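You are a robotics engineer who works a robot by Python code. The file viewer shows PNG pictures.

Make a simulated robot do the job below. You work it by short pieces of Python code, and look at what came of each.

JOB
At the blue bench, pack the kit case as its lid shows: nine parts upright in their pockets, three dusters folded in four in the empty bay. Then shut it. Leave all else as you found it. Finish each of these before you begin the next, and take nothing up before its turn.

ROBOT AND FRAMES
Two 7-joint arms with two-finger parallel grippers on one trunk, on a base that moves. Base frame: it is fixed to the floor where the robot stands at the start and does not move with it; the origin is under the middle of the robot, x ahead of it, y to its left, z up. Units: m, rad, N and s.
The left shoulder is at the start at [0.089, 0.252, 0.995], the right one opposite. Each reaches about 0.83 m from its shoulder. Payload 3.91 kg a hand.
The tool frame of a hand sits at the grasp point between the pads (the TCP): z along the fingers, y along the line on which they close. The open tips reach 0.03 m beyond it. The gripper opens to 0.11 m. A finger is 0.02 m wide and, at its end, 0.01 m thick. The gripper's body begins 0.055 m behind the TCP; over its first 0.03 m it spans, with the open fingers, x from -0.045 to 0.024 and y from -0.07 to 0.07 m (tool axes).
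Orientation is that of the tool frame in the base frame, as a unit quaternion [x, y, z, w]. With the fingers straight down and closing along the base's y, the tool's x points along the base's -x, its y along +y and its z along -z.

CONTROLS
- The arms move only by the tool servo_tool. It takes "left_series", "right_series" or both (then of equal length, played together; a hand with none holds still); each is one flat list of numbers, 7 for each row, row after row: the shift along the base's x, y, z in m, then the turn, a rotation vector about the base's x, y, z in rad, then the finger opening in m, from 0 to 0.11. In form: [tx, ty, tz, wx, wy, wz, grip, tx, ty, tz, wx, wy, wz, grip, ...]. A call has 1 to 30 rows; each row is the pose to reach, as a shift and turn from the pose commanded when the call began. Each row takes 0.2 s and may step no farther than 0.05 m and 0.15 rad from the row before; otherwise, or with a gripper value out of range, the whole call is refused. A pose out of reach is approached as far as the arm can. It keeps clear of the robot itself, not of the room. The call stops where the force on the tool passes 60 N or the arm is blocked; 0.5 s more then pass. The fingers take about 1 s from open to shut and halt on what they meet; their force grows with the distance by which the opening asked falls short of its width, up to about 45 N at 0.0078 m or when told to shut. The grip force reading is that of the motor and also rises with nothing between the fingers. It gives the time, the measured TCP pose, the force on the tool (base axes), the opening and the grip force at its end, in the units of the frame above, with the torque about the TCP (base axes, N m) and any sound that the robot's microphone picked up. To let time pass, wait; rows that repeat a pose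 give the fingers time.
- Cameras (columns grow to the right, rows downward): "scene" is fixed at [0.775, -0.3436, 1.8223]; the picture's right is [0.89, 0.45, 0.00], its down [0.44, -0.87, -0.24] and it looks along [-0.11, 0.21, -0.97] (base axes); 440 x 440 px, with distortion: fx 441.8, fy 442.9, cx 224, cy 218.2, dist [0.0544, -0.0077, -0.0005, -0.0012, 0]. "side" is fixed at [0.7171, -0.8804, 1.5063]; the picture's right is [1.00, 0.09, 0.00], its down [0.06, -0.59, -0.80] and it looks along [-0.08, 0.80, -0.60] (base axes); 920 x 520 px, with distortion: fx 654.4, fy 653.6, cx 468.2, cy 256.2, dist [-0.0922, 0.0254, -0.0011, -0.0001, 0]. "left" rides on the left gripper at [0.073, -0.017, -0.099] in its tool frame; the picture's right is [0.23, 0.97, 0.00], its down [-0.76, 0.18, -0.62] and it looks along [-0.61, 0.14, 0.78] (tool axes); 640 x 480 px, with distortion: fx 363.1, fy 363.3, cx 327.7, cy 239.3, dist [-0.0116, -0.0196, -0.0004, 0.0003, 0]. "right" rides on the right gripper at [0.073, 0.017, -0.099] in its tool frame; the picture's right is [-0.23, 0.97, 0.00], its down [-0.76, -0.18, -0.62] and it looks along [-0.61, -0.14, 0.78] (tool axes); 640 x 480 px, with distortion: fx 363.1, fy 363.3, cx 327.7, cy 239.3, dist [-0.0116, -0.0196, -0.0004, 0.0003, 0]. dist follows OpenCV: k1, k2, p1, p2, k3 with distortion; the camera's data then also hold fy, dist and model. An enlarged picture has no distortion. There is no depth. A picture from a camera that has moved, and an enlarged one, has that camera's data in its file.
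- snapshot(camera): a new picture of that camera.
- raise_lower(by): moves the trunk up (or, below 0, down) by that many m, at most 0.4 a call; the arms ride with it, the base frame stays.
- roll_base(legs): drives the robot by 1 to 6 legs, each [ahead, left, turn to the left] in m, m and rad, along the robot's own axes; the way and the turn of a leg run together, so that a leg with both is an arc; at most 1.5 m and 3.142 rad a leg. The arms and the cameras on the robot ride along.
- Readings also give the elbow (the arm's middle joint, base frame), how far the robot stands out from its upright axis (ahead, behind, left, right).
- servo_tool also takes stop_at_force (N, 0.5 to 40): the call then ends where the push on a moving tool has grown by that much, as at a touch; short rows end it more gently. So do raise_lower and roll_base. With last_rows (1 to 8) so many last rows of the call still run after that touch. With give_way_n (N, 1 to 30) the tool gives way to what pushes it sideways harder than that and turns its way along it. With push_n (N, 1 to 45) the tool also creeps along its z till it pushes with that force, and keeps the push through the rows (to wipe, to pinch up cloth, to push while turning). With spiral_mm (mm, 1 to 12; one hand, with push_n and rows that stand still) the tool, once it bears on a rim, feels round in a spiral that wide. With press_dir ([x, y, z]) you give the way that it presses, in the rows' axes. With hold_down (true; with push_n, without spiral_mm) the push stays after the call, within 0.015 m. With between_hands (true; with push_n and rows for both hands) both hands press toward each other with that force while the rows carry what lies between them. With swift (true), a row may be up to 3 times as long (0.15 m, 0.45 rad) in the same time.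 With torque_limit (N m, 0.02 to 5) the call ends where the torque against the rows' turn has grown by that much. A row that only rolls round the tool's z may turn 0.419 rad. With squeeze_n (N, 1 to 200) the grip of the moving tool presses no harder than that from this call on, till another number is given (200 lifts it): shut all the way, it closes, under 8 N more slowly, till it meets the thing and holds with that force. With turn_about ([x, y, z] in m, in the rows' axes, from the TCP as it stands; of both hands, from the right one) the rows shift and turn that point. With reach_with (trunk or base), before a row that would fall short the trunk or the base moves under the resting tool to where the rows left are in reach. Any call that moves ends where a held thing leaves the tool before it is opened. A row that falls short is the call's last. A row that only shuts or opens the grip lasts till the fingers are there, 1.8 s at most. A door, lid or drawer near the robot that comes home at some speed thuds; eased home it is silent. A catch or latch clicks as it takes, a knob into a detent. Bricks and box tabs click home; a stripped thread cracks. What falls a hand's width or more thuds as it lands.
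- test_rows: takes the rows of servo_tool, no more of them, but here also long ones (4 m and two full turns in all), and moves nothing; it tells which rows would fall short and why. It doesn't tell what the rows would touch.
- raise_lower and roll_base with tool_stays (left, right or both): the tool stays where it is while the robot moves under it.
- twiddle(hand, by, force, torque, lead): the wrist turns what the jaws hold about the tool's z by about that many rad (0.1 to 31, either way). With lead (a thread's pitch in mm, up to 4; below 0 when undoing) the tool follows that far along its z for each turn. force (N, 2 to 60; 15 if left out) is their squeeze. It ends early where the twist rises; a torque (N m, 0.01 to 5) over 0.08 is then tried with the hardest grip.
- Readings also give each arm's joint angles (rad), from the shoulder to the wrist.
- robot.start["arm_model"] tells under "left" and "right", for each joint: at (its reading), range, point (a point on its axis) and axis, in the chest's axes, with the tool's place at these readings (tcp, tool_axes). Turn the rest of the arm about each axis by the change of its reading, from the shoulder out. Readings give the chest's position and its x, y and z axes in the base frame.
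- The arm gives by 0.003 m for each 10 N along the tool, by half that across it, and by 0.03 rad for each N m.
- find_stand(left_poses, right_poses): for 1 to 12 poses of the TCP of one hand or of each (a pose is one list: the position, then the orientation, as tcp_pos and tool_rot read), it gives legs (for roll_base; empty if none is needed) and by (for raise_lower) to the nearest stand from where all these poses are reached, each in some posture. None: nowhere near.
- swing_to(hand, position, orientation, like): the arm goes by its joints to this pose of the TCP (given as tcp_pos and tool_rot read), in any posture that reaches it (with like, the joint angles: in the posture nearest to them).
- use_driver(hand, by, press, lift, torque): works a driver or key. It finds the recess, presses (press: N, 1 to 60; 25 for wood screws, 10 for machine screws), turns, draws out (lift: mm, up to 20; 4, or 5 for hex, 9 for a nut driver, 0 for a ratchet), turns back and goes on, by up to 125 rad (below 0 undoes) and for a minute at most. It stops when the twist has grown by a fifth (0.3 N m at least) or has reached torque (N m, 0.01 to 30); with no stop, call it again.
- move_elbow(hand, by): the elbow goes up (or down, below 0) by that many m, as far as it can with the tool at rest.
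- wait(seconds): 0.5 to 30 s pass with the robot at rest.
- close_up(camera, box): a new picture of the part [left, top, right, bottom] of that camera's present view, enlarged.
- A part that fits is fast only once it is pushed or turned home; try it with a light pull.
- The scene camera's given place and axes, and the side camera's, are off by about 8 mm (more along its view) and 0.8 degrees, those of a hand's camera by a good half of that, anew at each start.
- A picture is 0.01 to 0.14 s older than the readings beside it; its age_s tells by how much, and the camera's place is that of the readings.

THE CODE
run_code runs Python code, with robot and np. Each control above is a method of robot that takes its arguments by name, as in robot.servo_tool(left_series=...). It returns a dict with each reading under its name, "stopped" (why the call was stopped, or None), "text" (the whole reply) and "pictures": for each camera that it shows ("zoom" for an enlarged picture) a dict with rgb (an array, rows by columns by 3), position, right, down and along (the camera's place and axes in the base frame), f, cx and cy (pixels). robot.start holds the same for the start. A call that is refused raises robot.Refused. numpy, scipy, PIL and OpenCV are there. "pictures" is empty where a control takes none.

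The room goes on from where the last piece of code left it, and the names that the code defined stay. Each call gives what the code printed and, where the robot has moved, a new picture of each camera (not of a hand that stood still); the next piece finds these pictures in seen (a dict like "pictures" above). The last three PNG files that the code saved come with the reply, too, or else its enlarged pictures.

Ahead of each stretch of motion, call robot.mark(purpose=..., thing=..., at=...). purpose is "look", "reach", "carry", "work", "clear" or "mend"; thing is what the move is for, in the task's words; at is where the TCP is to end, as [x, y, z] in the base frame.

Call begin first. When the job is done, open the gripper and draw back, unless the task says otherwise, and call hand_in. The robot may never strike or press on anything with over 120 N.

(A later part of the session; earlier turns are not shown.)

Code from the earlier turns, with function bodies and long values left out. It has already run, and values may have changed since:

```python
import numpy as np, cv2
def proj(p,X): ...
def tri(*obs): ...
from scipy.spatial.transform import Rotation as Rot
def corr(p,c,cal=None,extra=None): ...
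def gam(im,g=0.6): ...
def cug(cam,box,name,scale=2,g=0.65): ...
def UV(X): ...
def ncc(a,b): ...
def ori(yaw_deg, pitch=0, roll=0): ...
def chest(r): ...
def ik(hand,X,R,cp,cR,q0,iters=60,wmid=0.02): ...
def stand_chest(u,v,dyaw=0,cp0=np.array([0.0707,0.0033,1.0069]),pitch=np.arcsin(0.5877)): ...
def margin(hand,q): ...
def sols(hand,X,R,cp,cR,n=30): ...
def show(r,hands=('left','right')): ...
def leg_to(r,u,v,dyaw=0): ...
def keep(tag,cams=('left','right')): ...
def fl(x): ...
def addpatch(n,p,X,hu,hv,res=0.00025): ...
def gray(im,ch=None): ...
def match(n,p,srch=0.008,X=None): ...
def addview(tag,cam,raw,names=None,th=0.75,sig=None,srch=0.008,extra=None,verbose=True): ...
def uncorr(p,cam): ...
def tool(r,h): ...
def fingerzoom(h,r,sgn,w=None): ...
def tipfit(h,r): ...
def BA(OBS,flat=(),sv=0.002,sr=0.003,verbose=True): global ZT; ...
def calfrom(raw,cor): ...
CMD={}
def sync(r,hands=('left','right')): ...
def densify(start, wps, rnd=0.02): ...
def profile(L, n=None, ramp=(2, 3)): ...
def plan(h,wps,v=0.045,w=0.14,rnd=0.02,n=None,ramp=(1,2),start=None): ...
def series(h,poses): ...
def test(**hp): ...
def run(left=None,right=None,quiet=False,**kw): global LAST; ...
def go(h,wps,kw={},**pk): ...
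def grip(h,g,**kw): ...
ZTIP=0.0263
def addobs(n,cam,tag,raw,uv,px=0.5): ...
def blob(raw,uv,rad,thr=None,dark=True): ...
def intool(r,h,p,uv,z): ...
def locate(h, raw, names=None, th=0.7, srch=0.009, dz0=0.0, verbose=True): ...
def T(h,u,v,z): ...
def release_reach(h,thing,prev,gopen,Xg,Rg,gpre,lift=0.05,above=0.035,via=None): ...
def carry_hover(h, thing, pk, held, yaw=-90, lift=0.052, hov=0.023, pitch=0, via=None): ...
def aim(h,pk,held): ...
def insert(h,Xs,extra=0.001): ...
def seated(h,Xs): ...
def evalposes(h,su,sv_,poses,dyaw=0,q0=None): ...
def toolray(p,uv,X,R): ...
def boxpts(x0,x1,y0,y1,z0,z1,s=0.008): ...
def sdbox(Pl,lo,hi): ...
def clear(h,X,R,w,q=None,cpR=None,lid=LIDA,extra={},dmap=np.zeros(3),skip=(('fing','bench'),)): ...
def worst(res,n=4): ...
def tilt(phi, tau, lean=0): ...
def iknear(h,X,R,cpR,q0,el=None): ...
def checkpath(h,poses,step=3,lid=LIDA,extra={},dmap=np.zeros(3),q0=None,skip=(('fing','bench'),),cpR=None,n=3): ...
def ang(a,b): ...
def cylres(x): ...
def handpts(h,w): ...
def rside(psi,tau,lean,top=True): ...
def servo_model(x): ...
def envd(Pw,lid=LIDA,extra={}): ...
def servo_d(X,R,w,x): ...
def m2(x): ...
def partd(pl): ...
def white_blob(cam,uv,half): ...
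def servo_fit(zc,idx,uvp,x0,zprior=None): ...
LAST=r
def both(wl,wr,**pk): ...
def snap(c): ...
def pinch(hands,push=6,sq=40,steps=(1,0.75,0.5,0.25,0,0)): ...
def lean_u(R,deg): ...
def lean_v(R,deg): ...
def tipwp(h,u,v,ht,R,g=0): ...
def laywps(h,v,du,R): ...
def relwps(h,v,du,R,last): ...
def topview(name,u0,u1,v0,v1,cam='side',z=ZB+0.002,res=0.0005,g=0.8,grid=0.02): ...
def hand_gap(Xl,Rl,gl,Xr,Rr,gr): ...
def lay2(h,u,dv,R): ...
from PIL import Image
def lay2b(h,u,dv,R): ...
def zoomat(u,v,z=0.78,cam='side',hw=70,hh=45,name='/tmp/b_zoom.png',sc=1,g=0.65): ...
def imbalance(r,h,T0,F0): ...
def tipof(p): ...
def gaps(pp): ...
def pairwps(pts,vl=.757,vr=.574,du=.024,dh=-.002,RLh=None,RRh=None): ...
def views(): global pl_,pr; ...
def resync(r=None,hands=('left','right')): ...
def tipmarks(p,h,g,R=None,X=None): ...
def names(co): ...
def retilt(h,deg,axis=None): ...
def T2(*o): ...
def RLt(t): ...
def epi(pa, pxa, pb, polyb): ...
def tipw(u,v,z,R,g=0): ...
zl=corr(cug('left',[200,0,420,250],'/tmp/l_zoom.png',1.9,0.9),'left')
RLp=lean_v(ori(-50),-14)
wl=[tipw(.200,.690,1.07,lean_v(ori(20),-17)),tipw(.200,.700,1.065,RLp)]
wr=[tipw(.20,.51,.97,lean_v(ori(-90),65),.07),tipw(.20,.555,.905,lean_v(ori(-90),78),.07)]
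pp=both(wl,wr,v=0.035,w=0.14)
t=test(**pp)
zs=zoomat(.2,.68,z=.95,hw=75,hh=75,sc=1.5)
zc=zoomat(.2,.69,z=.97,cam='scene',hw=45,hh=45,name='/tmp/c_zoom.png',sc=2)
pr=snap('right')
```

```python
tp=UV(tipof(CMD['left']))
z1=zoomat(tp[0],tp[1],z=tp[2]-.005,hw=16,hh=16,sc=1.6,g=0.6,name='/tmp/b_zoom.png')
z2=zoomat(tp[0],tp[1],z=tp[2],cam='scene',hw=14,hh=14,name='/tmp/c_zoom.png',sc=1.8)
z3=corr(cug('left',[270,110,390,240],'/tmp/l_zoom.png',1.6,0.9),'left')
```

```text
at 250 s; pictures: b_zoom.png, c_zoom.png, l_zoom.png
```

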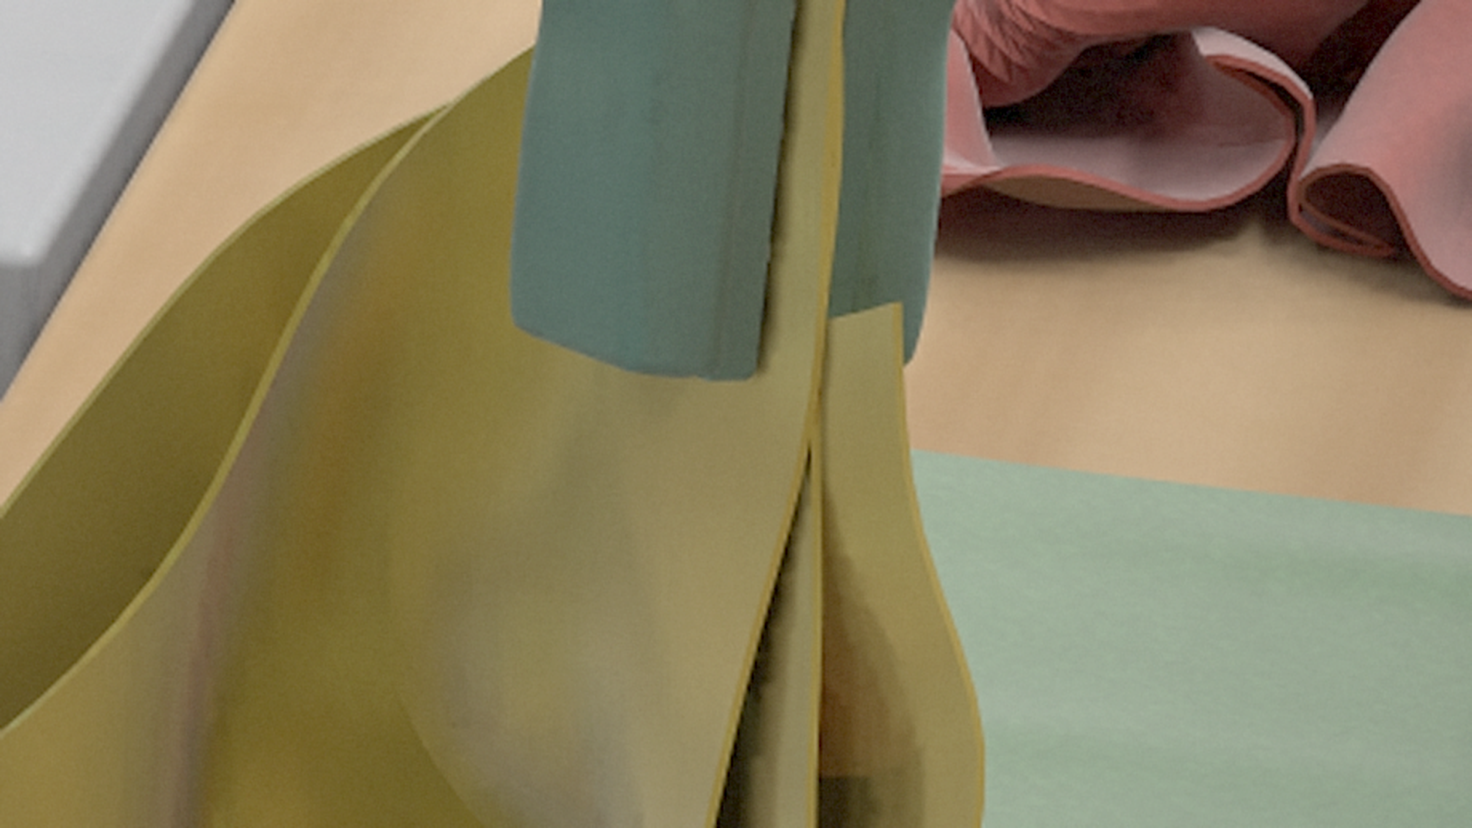

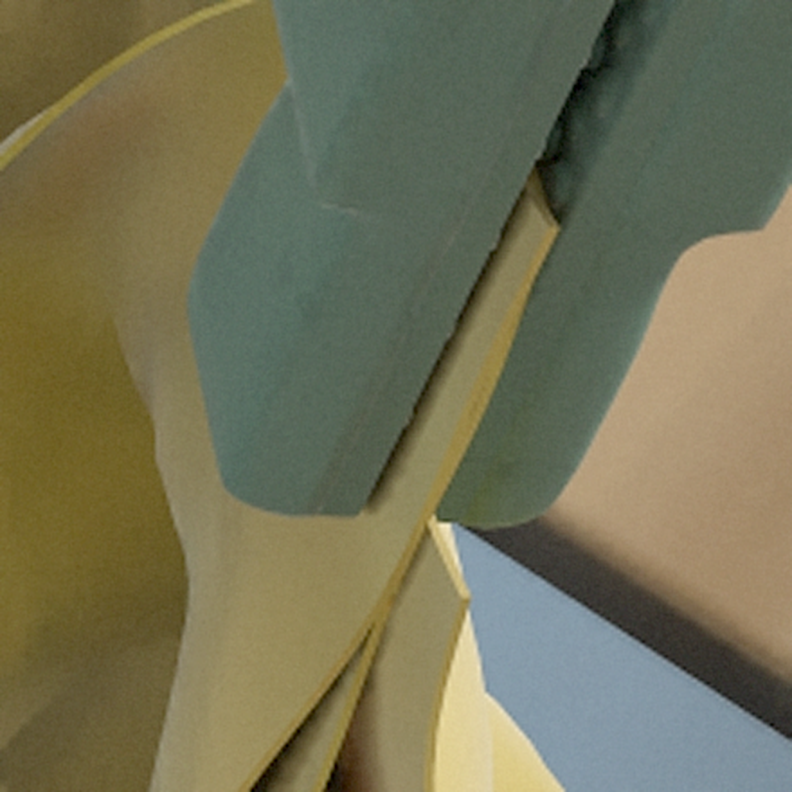

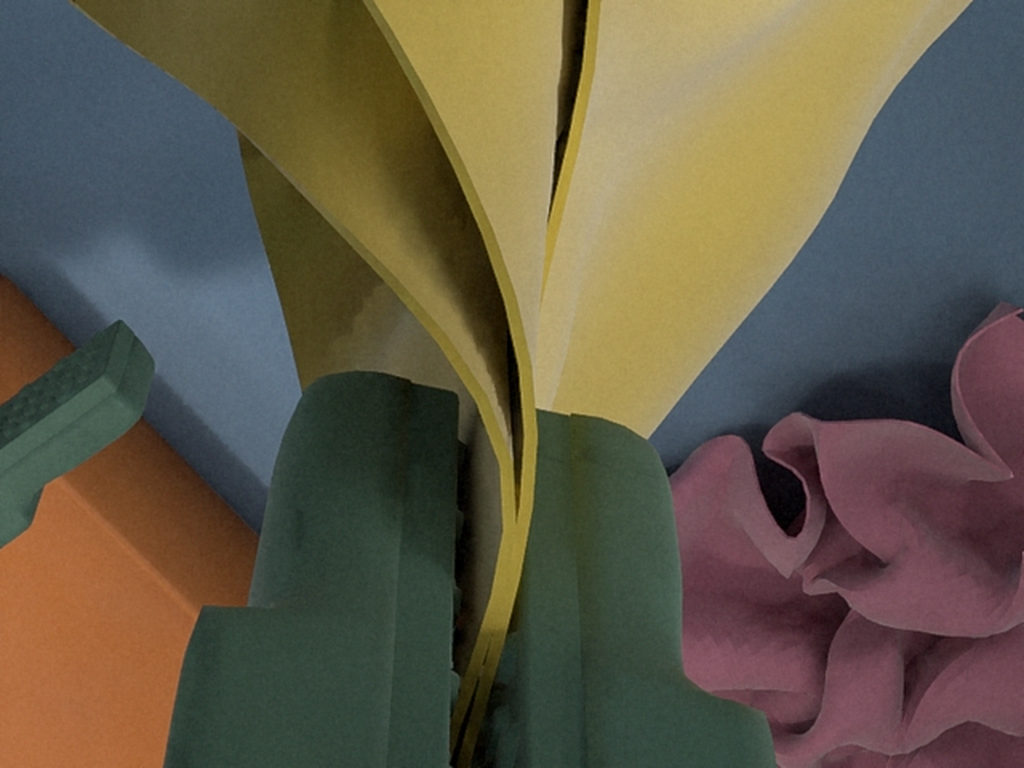

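```python
pl_=snap('left')
P0,e=tri((zs,(495/1.5,150/1.5)),(zc,(205/2,133/2)),(pl_,(217,22))); print('spine top',np.round(UV(P0)*1000),e)
print('spine1',T2((zs,(590/1.5,245/1.5)),(zc,(300/2,237/2))),'spine2',T2((zs,(640/1.5,268/1.5)),(zc,(385/2,272/2))))
s_a=np.array([(495,150),(520,148),(555,128),(585,95),(610,45),(640,8)])/1.5
s_b=np.array([(495,150),(520,125),(560,70),(600,30),(635,3)])/1.5
for px in[(260,172),(370,135),(440,65)]: print('edge a',epi(zc,(px[0]/2,px[1]/2),zs,s_a))
for px in[(260,108),(330,58),(420,15)]: print('edge b',epi(zc,(px[0]/2,px[1]/2),zs,s_b))
s_o=np.array([(402,541),(402,480),(440,385),(480,270),(520,190)])/1.5
for px in[(235,180),(150,275),(50,385)]: print('outer edge',epi(zc,(px[0]/2,px[1]/2),zs,s_o))
print(UV(tipof(CMD['left']))*1000)
```

```text
spine top [ 129.  689. 1024.] [0.0019, 0.0015, 0.0018]
spine1 (array([156., 700., 990.]), [0.004, 0.004]) spine2 (array([172., 712., 978.]), [0.0032, 0.0032])
edge a (array([ 147.,  679., 1039.]), 0.0)
edge a (array([ 167.,  680., 1069.]), 0.0)
edge a (array([ 169.,  700., 1071.]), 0.0)
edge b (array([ 139.,  690., 1040.]), 0.0)
edge b (array([ 146.,  702., 1050.]), 0.0001)
edge b (array([ 158.,  713., 1063.]), 0.0)
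outer edge (array([ 137.,  690., 1012.]), 0.0004)
outer edge (array([ 135.,  664., 1006.]), 0.0)
outer edge (array([125., 648., 972.]), 0.0)
[ 199.6645  699.9766 1064.9556]
at 250 s; pictures: none, as the robot has not moved
```

```python
resync()
tipL=tipof(CMD['left']); Rz=Rot.from_euler('z',np.radians(80))
RLq=Rz*CMD['left'][1]
Pp=tipL+Rz.apply(P0-tipL); print(np.round(UV(Pp)*1000))
tl_=UV(tipL); 
wl=[tipw(tl_[0],tl_[1],tl_[2],RLq)]
RRg=lean_v(ori(-90),42)
ppu=UV(Pp)
wr=[tipw(.20,.555,.99,lean_v(ori(-90),58),.06),tipw(ppu[0],ppu[1]-.012,ppu[2]+.028,RRg,.05)]
pp=both(wl,wr,v=0.035,w=0.14)
t=test(**pp); print(t,len(pp['left']),gaps(pp)); checkpath('left',pp['left'],4); checkpath('right',pp['right'],4)
print(hand_gap(*pp['left'][-1],*tipw(ppu[0],ppu[1]+.018,ppu[2]-.004,RRg,.05)))
```

```text
[ 198.  629. 1024.]
every row is in reach 12 [(196, 208), (183, 197), (172, 186), (162, 176), (153, 168), (141, 156), (126, 142), (110, 127), (88, 113), (67, 99), (51, 89), (43, 84)]
0 [ 199.  706. 1090.] e0.000 m0.40 el [0.1  1.03 1.2 ] [('fore-shelf', 117), ('elbow-shelf', 134), ('body-shelf', 137)]
4 [ 197.  704. 1090.] e0.000 m0.43 el [0.09 1.03 1.22] [('fore-shelf', 139), ('body-shelf', 145), ('elbow-shelf', 152)]
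8 [ 195.  702. 1090.] e0.000 m0.34 el [0.08 1.02 1.25] [('fore-shelf', 158), ('elbow-shelf', 167), ('body-shelf', 171)]
11 [ 194.  701. 1090.] e0.000 m0.29 el [0.07 1.01 1.26] [('fore-shelf', 167), ('elbow-shelf', 174), ('body-shelf', 179)]
0 [200. 529. 922.] e0.000 m0.62 el [-0.04  0.16  0.95] [('body-case', 95), ('wrist-case', 122), ('elbow-bench', 123)]
4 [200. 532. 991.] e0.000 m0.54 el [-0.01  0.15  1.01] [('body-case', 178), ('elbow-bench', 179), ('upper-bench', 184)]
8 [ 199.  573. 1045.] e0.000 m0.56 el [0.04 0.19 1.05] [('elbow-bench', 225), ('upper-bench', 230), ('body-case', 255)]
11 [ 198.  599. 1072.] e0.000 m0.61 el [0.07 0.22 1.08] [('elbow-bench', 256), ('upper-bench', 261), ('elbow-case', 270)]
(np.float64(0.016370129157056556), np.float64(0.23265939564204297))
at 250 s; pictures: scene, side
```

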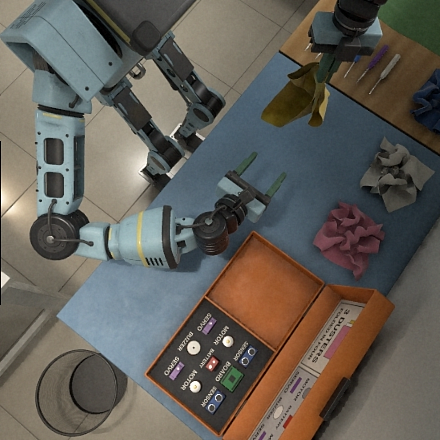

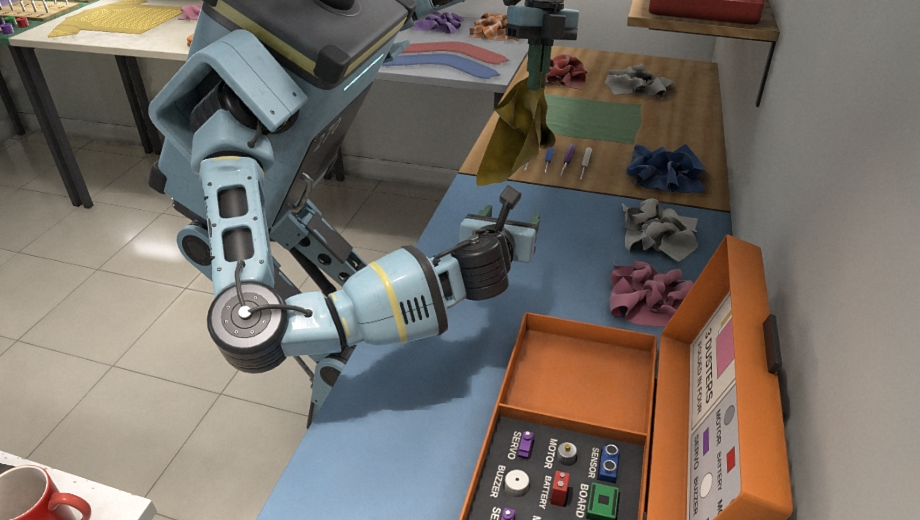

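```python
RRg=lean_v(ori(-90),62)
wr=[tipw(.20,.555,.99,lean_v(ori(-90),68),.06),tipw(ppu[0],ppu[1]-.022,ppu[2]+.014,RRg,.05)]
pp=both(wl,wr,v=0.035,w=0.14)
t=test(**pp); print(t,len(pp['left']),gaps(pp)); assert 'every row' in t
print(hand_gap(*pp['left'][-1],*tipw(ppu[0],ppu[1]+.018,ppu[2]-.004,RRg,.05)))
robot.mark(purpose='mend',thing='yellow duster',at=fl(pp['right'][-1][0]))
r=run(**pp); resync()
zc=zoomat(.2,.65,z=1.02,cam='scene',hw=35,hh=35,name='/tmp/c_zoom.png',sc=2)
zr=corr(cug('right',[170,0,470,230],'/tmp/r_zoom.png',1.6,0.8),'right')
zl=corr(cug('left',[100,0,450,260],'/tmp/l_zoom.png',1.6,0.9),'left')
```

```text
every row is in reach 12 [(197, 209), (186, 199), (175, 189), (166, 180), (158, 172), (149, 163), (136, 151), (122, 138), (108, 125), (95, 112), (85, 101), (80, 96)]
(np.float64(0.05490795446685713), np.float64(0.30007868573928853))
t=253.4 stopped=None
  left uvz [ 193.5  701.3 1090.3] ypr [30.7 10.6 -9.1] w 0.0024 gf 39.0 F [0.1, -1.1, -0.2] q [ 2.67  0.35 -1.66  1.79 -1.26  1.49 -1.2 ] el [0.07 1.01 1.26]
  right uvz [ 197.9  584.4 1050.9] ypr [-89.7 -62.3   0.1] w 0.0497 gf 0.1 F [0.0, -0.4, -0.3] q [ 1.77  0.85 -0.99  1.98 -1.1   1.   -0.58] el [0.03 0.18 1.03]
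   > left joints allow a turn about the tool's z of: [1.745, -4.189] | right joints allow a turn about the tool's z of: [4.712, -2.443]
at 254 s; pictures: scene, right, left, side, c_zoom.png, r_zoom.png, l_zoom.png
```

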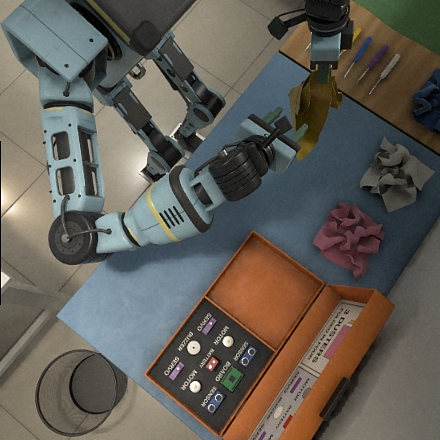

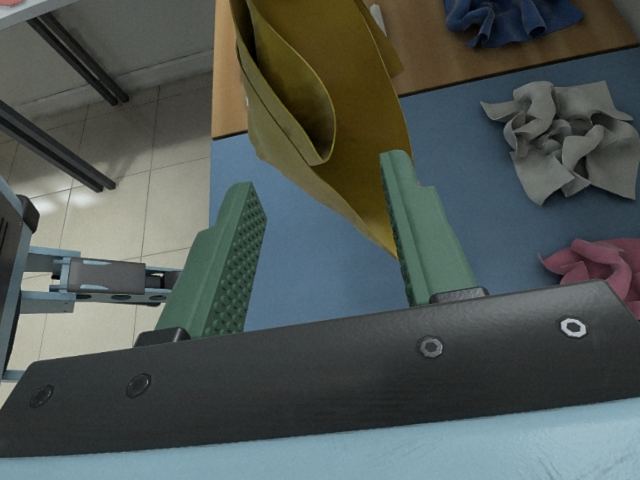

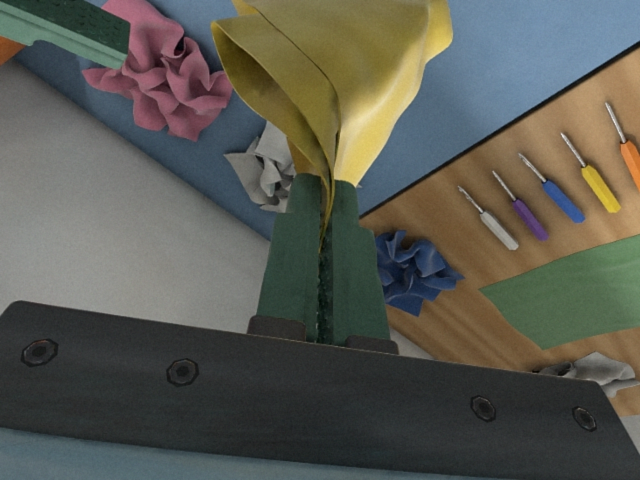

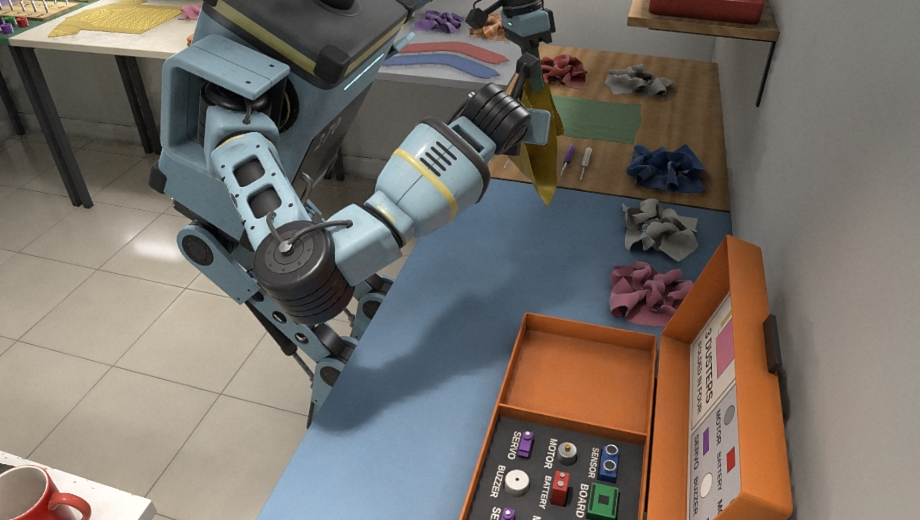

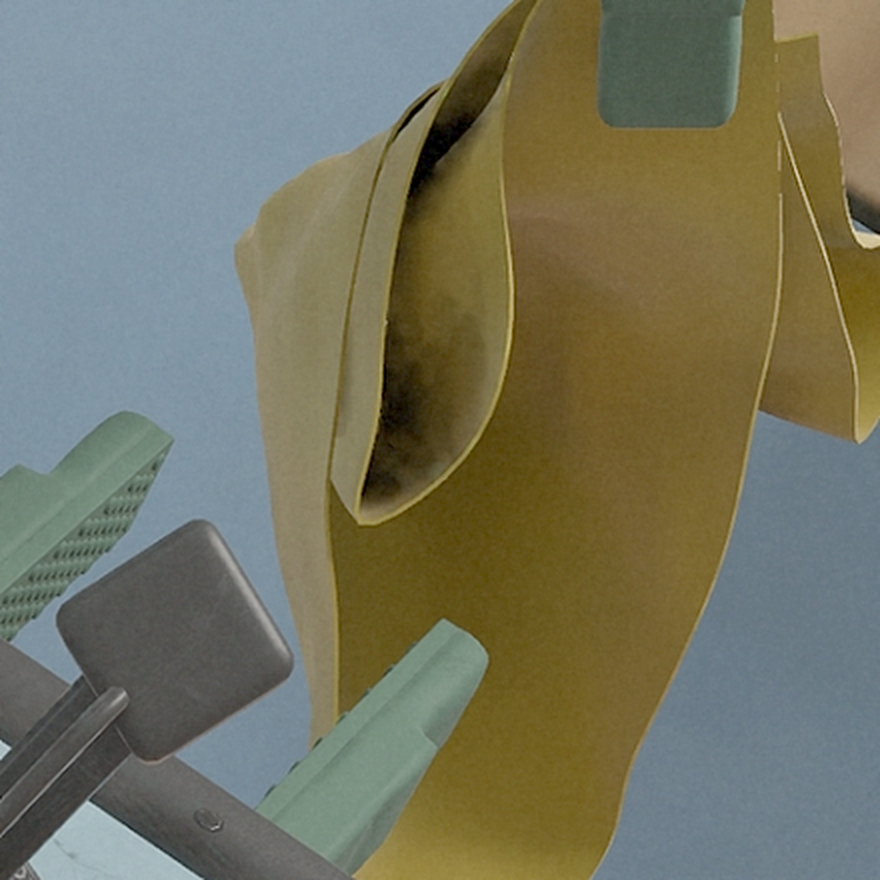

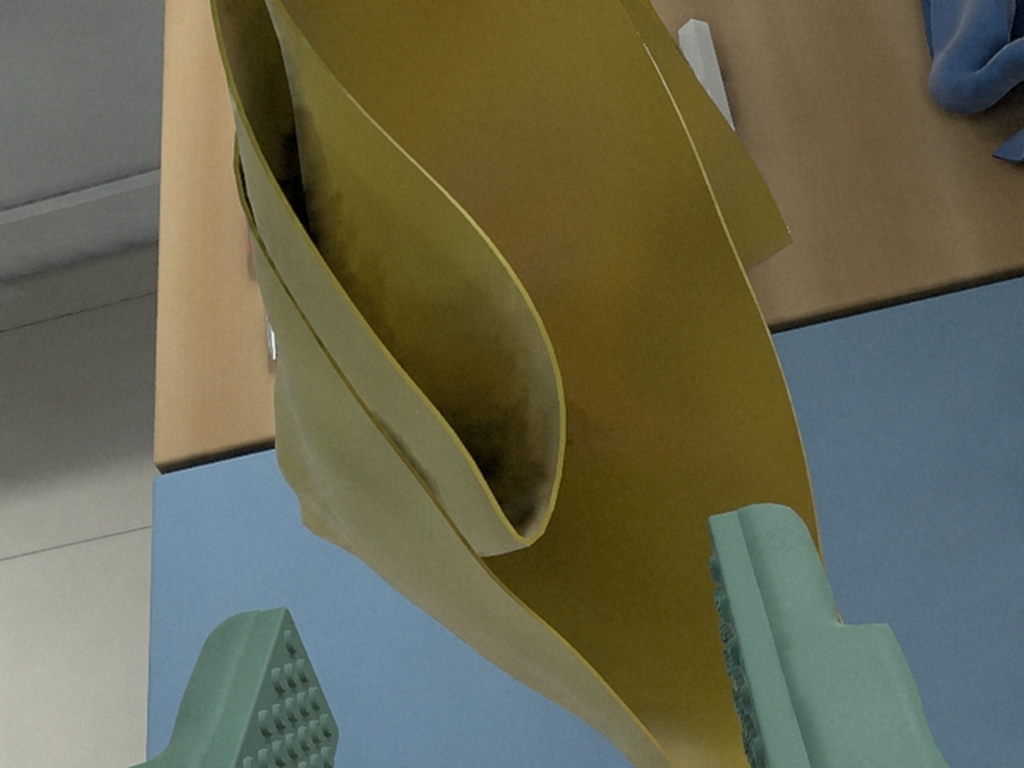

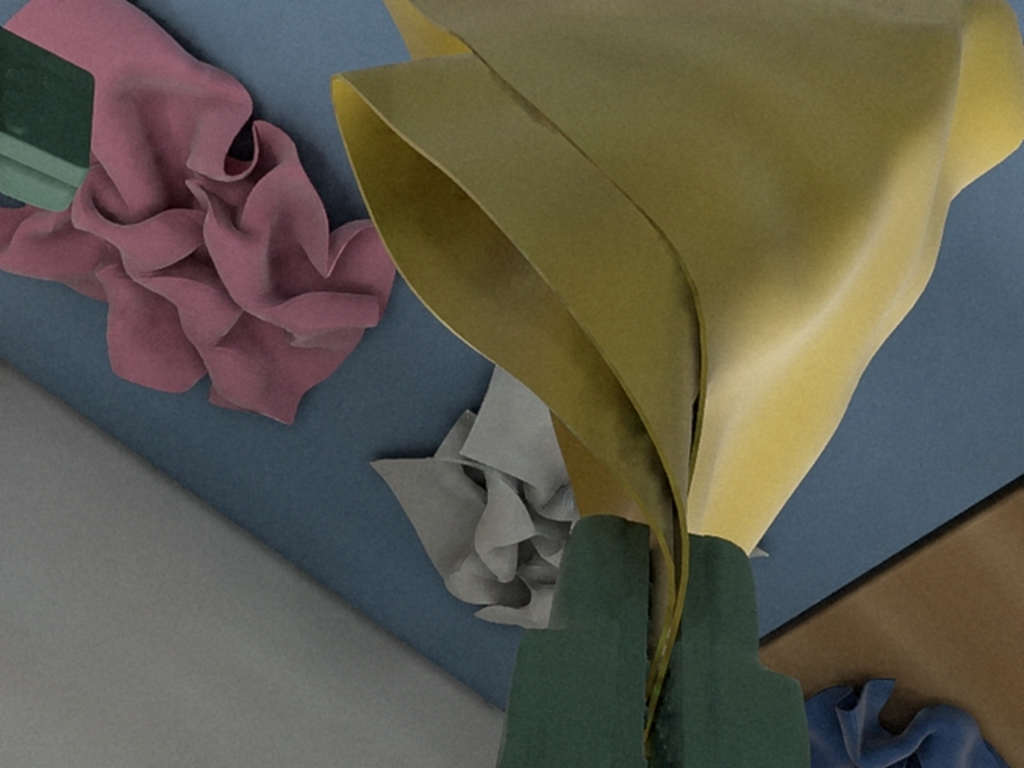

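```python
f=1/1.6; Xr,Rr=tool(LAST,'right')
def TF(X): return np.round(Rr.inv().apply(X-Xr)*1000,1)
P0,e=tri((zr,(527*f,545*f)),(zl,(335*f,76*f))); print('top',TF(P0),e, TF(tri((zr,(527*f,545*f)),(zc,(365/2,523/2)))[0]))
def epi3(pa,pxa,pb,polyb):
    best=None; P=np.array(polyb,float)
    for i in range(len(P)-1):
        for s in np.linspace(0,1,60):
            X,e=tri((pa,pxa),(pb,P[i]*(1-s)+P[i+1]*s))
            if best is None or e[0]<best[1]: best=(X,e[0])
    return best[0]
outer_l=np.array([(420,5),(470,50),(520,100),(590,160),(665,240),(700,310),(702,400)])*f
b_l=np.array([(335,76),(380,120),(450,185),(530,270),(610,370),(660,450),(683,520)])*f
a_l=np.array([(335,76),(345,150),(385,245),(440,325),(520,385),(600,465),(660,540)])*f
for px in[(481,557),(440,505),(380,425),(310,320),(255,230)]: print('outer',TF(epi3(zr,(px[0]*f,px[1]*f),zl,outer_l)))
for px in[(490,495),(440,410),(380,335),(310,240)]: print('b edge',TF(epi3(zr,(px[0]*f,px[1]*f),zl,b_l)))
for px in[(555,490),(563,400),(530,305),(460,205)]: print('a edge',TF(epi3(zr,(px[0]*f,px[1]*f),zl,a_l)))
Xl,Rl=tool(LAST,'left')
print('right finger corner in left cam',proj(zl,[Xr+Rr.apply([sx*.01,sy*.025,ZTIP]) for sx in(1,-1) for sy in(1,-1)])*1.6)
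```

```text
top [-3.2  1.  51.9] [0.0004, 0.0004] [-1.1  2.1 48.2]
outer [-11.8  -8.5  69.2]
outer [ -2.1 -12.4  69.6]
outer [ 11.3 -17.8  71.4]
outer [ 26.8 -23.7  75.5]
outer [ 39.3 -27.7  78.3]
b edge [ 4.3 -2.3 54.5]
b edge [15.5 -6.5 59.7]
b edge [ 26.6 -11.6  61. ]
b edge [ 39.4 -17.   62.9]
a edge [ 2.4  6.5 55.9]
a edge [12.   9.8 62.7]
a edge [23.8  7.9 67.8]
a edge [37.   1.5 72.6]
right finger corner in left cam [[  68.381   181.1614]
 [ 216.4572 -184.2616]
 [  77.7382   80.5817]
 [ 217.6728 -286.5869]]
at 254 s; pictures: none, as the robot has not moved
```

```python
X,R,g=CMD['right']; d=R.apply([0.0015,0.001,0.040])
rows=plan('right',[(X+d,R,.034)],v=0.016)+[[X+d,R,.02],[X+d,R,.008],[X+d,R,0]]
robot.mark(purpose='mend',thing='yellow duster',at=fl(X+d))
r=run(right=rows,squeeze_n=40)
zr=corr(cug('right',[190,30,430,250],'/tmp/r_zoom.png',1.6,0.8),'right')
zl=corr(cug('left',[130,0,400,200],'/tmp/l_zoom.png',1.6,0.9),'left')
```

```text
t=256.9 stopped=None
  right uvz [ 198.8  620.1 1033.7] ypr [-90.  -62.3  -0. ] w 0.0021 gf 32.7 F [-0.3, -0.5, -0.3] q [ 1.76  0.77 -1.04  1.98 -1.19  0.95 -0.52] el [0.05 0.2  1.02]
   > right joints allow a turn about the tool's z of: [4.887, -2.443]
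at 258 s; pictures: scene, right, side, r_zoom.png, l_zoom.png
```

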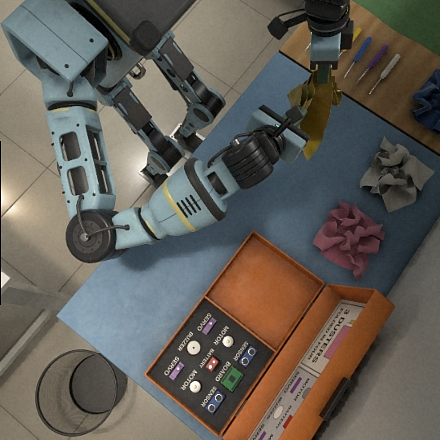

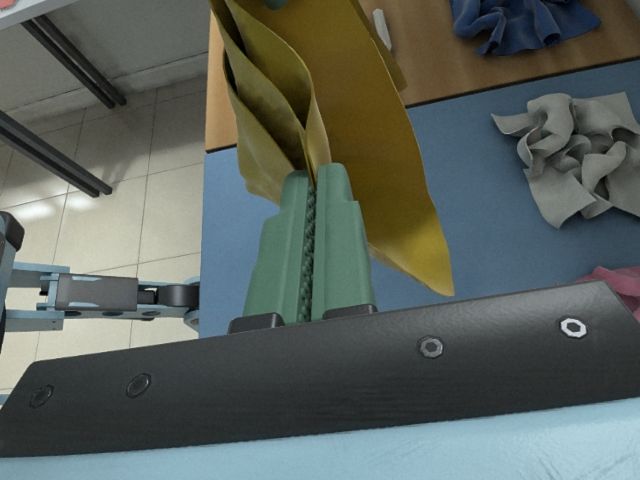

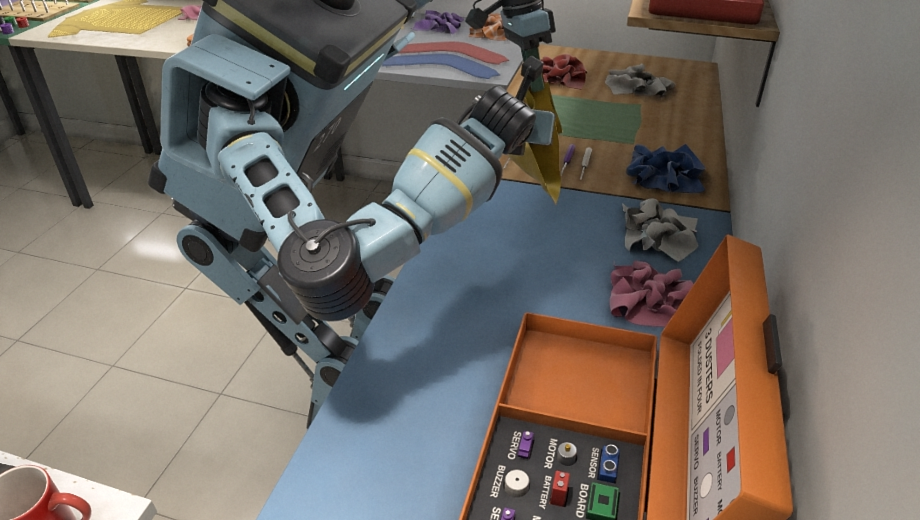

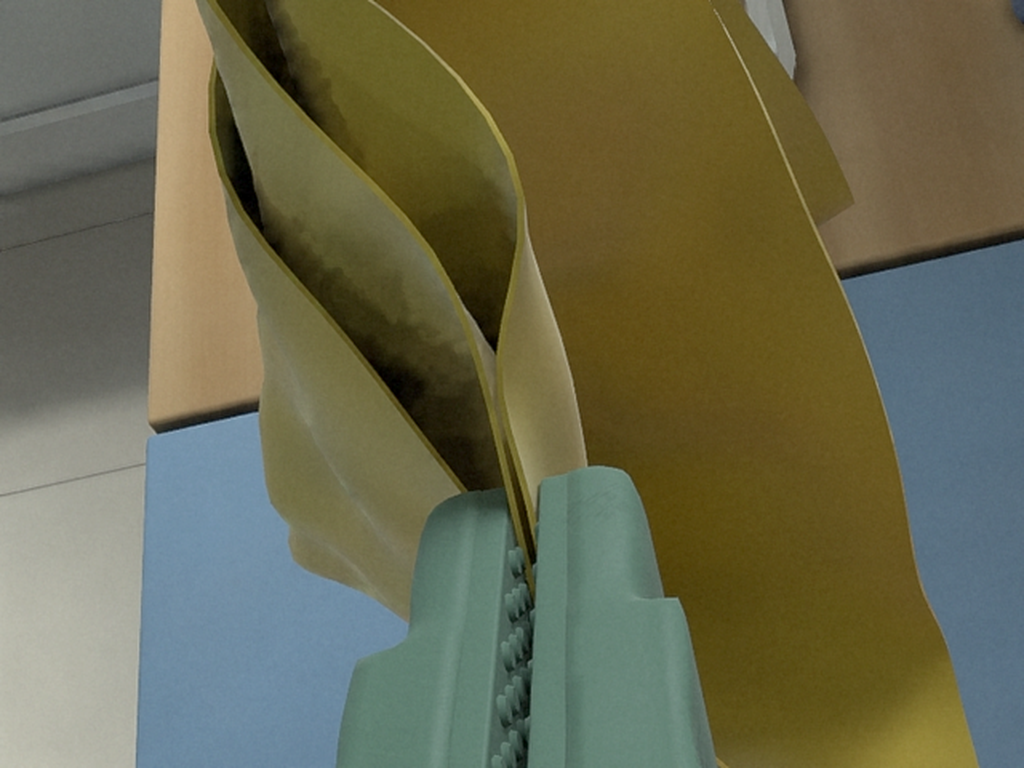

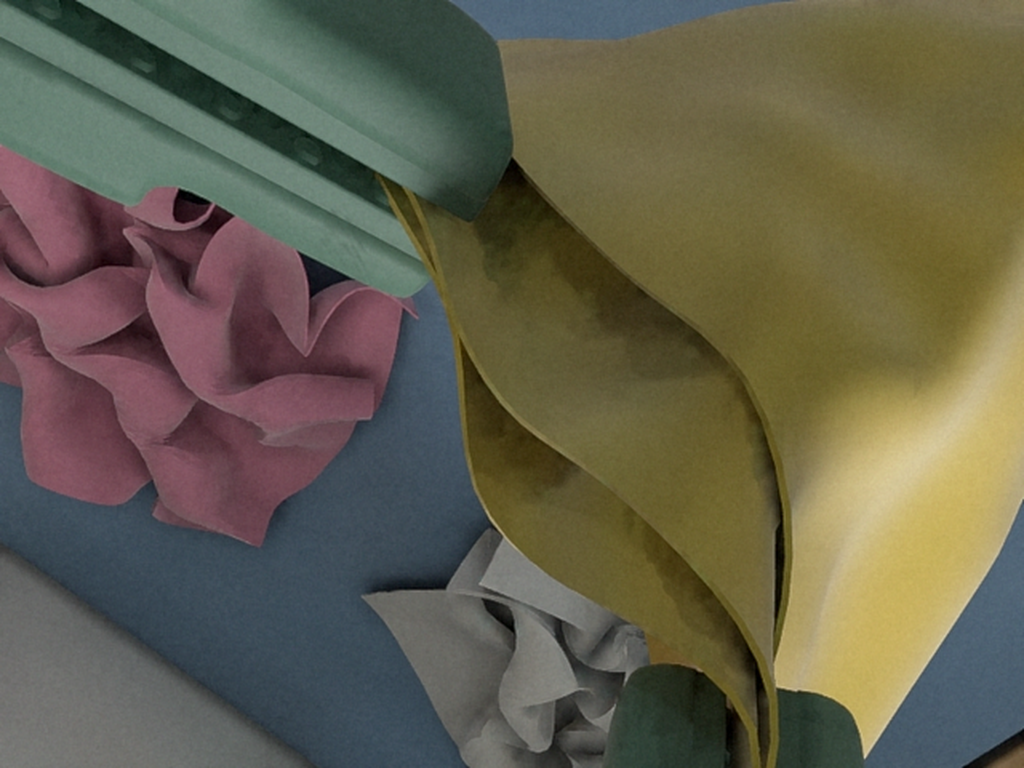

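```python
resync()
print(UV(tipof(CMD['left']))*1000,UV(tipof(CMD['right']))*1000)
RRf=lean_v(ori(-90),15)
wl=[tipw(.200,.712,1.05,Rot.from_euler('z',np.radians(-30))*RLt(30)),tipw(.200,.690,1.018,RLt(45))]
wr=[tipw(.200,.628,1.055,lean_v(ori(-90),40)),tipw(.200,.612,1.082,RRf)]
pp=both(wl,wr,v=0.03,w=0.12)
t=test(**pp); print(t,len(pp['left']),gaps(pp)); checkpath('left',pp['left'],4); checkpath('right',pp['right'],4); assert 'every row' in t
assert max(d for _,d in gaps(pp))<104 and min(g for g,_ in gaps(pp))>20
robot.mark(purpose='mend',thing='yellow duster',at=fl(pp['left'][-1][0]))
r=run(**pp); resync()
zr=corr(cug('right',[160,0,460,250],'/tmp/r_zoom.png',1.5,0.8),'right')
zl=corr(cug('left',[160,0,480,260],'/tmp/l_zoom.png',1.5,0.9),'left')
```

```text
[ 199.8148  700.2546 1064.6758] [ 198.8014  643.3892 1021.4756]
every row is in reach 14 [(50, 70), (50, 70), (51, 71), (52, 73), (48, 76), (41, 80), (40, 84), (45, 87), (46, 87), (47, 88), (47, 91), (48, 94), (50, 98), (51, 100)]
0 [ 195.  703. 1089.] e0.000 m0.32 el [0.08 1.01 1.25] [('fore-shelf', 158), ('elbow-shelf', 167), ('body-shelf', 173)]
4 [ 201.  715. 1080.] e0.000 m0.44 el [0.09 1.04 1.22] [('fore-shelf', 99), ('wrist-shelf', 123), ('elbow-shelf', 131)]
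8 [ 205.  721. 1066.] e0.000 m0.55 el [0.08 1.07 1.18] [('fore-shelf', 55), ('wrist-shelf', 58), ('body-shelf', 84)]
12 [ 201.  710. 1039.] e0.000 m0.58 el [0.06 1.11 1.16] [('wrist-shelf', 76), ('fore-shelf', 88), ('body-shelf', 95)]
13 [ 200.  709. 1037.] e0.000 m0.58 el [0.06 1.12 1.16] [('wrist-shelf', 80), ('fore-shelf', 93), ('body-shelf', 99)]
0 [ 199.  619. 1038.] e0.000 m0.54 el [0.05 0.21 1.03] [('elbow-bench', 199), ('upper-bench', 204), ('elbow-case', 235)]
4 [ 200.  613. 1066.] e0.000 m0.60 el [0.07 0.22 1.08] [('elbow-bench', 251), ('upper-bench', 256), ('elbow-case', 265)]
8 [ 200.  609. 1087.] e0.000 m0.55 el [0.09 0.25 1.13] [('cam-shelf', 261), ('fing-shelf', 278), ('body-shelf', 288)]
12 [ 200.  606. 1106.] e0.000 m0.34 el [0.1  0.29 1.17] [('cam-shelf', 233), ('body-shelf', 277), ('fing-shelf', 284)]
13 [ 200.  605. 1107.] e0.000 m0.32 el [0.1  0.29 1.17] [('cam-shelf', 231), ('body-shelf', 276), ('fing-shelf', 285)]
t=260.6 stopped=None
  left uvz [ 199.5  708.7 1037.4] ypr [ 90.4 -45.2   0.5] w 0.0024 gf 38.8 F [-2.6, -1.7, 2.8] q [ 2.4   0.72 -1.69  1.92 -0.98  0.85 -0.51] el [0.06 1.12 1.16]
  right uvz [ 199.5  606.  1106.7] ypr [-89.8 -15.    0.1] w 0.0021 gf 45.2 F [-0.1, 1.7, -1.9] q [ 2.34  0.47 -1.26  1.7  -1.23  1.69 -0.25] el [0.1  0.29 1.17]
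   > left joints allow a turn about the tool's z of: [2.618, -4.189] | right joints allow a turn about the tool's z of: [3.491, -2.793]
at 261 s; pictures: scene, right, left, side, r_zoom.png, l_zoom.png
```

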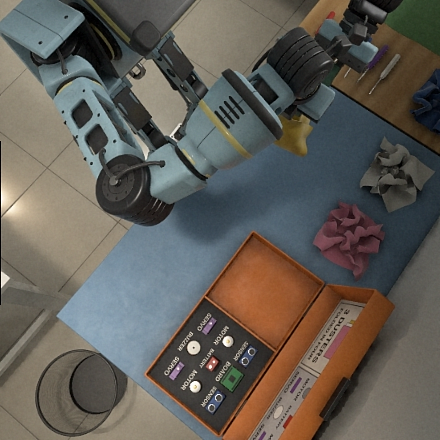

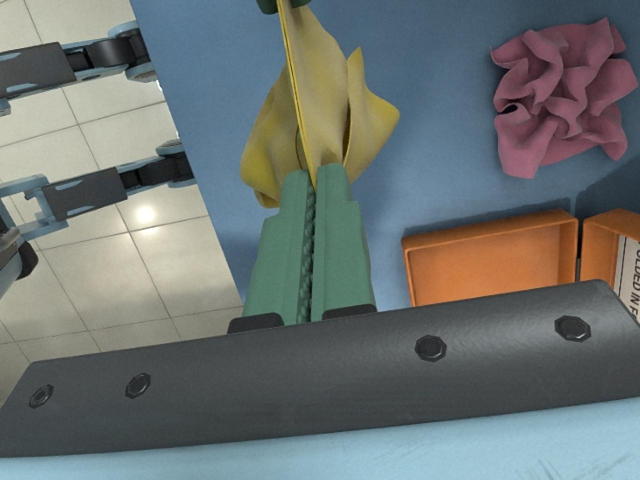

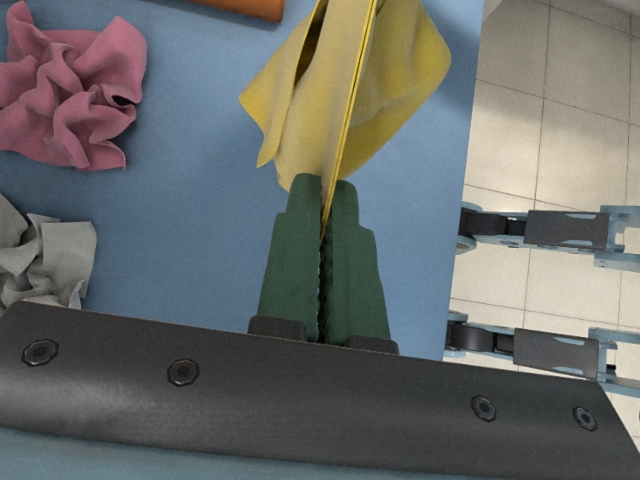

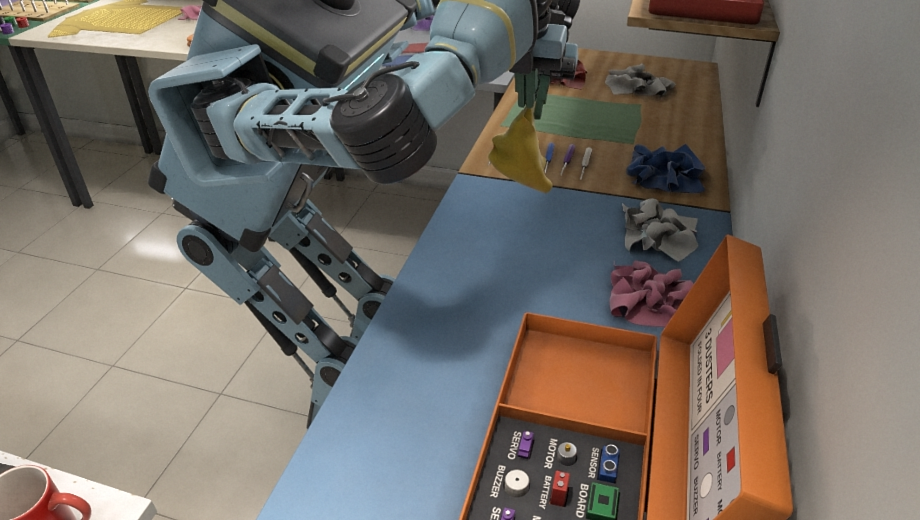

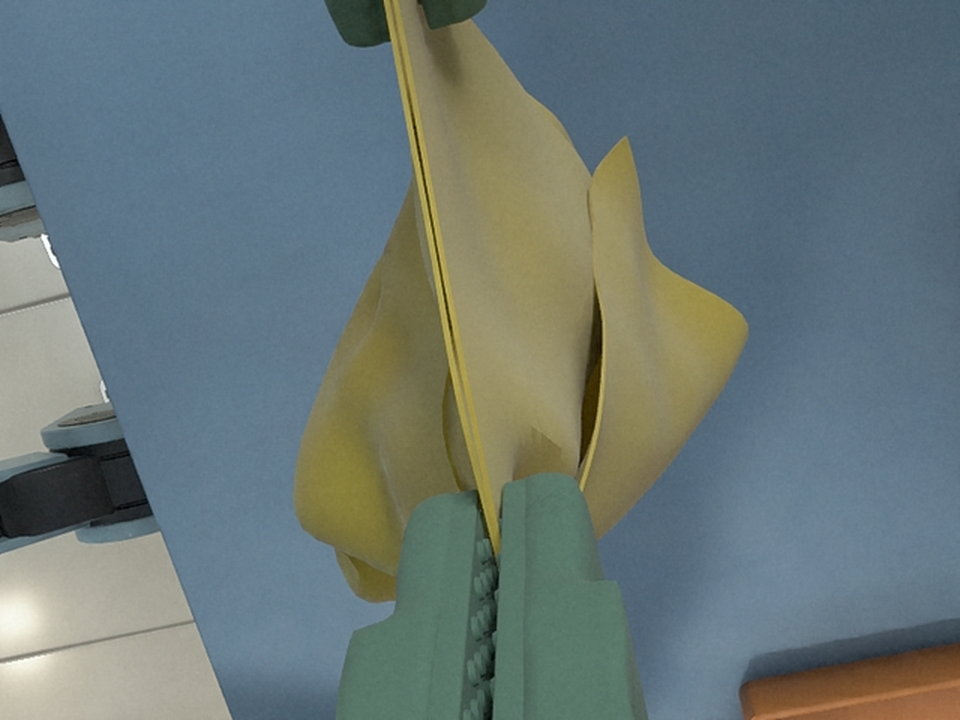

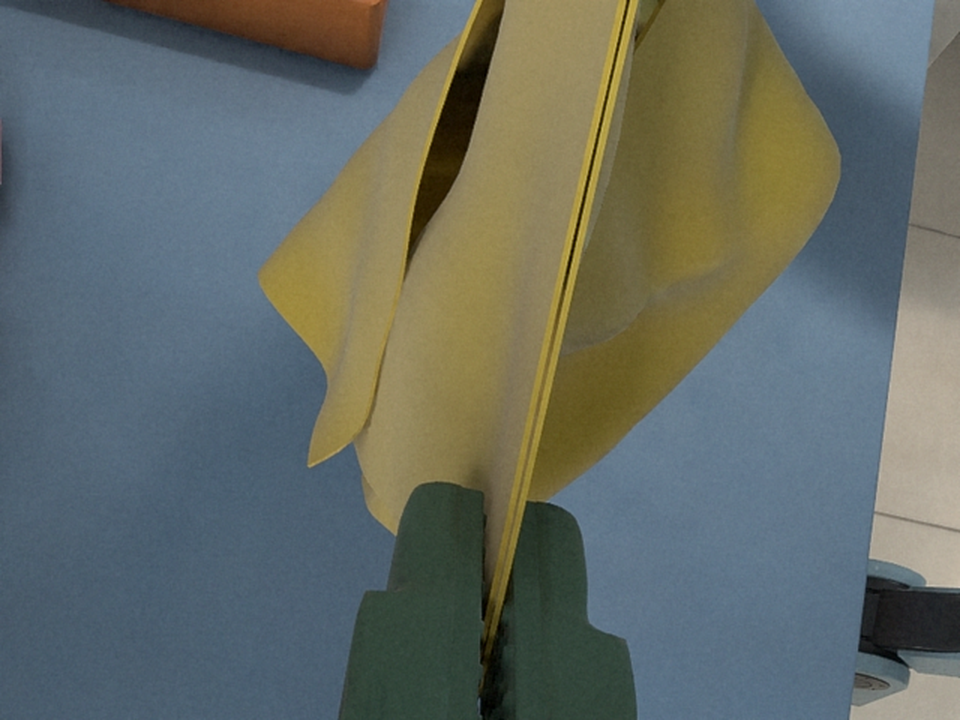

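```python
X,R,g=CMD['left']
r=run(left=[[X,R,.03],[X,R,.06]]+[[X,R,.06]]*2)
zr=corr(cug('right',[160,0,460,290],'/tmp/r_zoom.png',1.5,0.8),'right')
zl=corr(cug('left',[120,0,520,300],'/tmp/l_zoom.png',1.5,0.9),'left')
zs=zoomat(.2,.63,z=.97,hw=75,hh=75,sc=1.5)
```

```text
t=262.6 stopped=None
  left uvz [ 199.6  708.7 1036.9] ypr [ 90.2 -45.    0.6] w 0.0595 gf 0.0 F [-1.9, 0.0, 1.4] q [ 2.4   0.72 -1.69  1.92 -0.97  0.86 -0.52] el [0.06 1.12 1.16]
   > left joints allow a turn about the tool's z of: [2.618, -4.189]
at 263 s; pictures: scene, left, side, r_zoom.png, l_zoom.png, b_zoom.png
```

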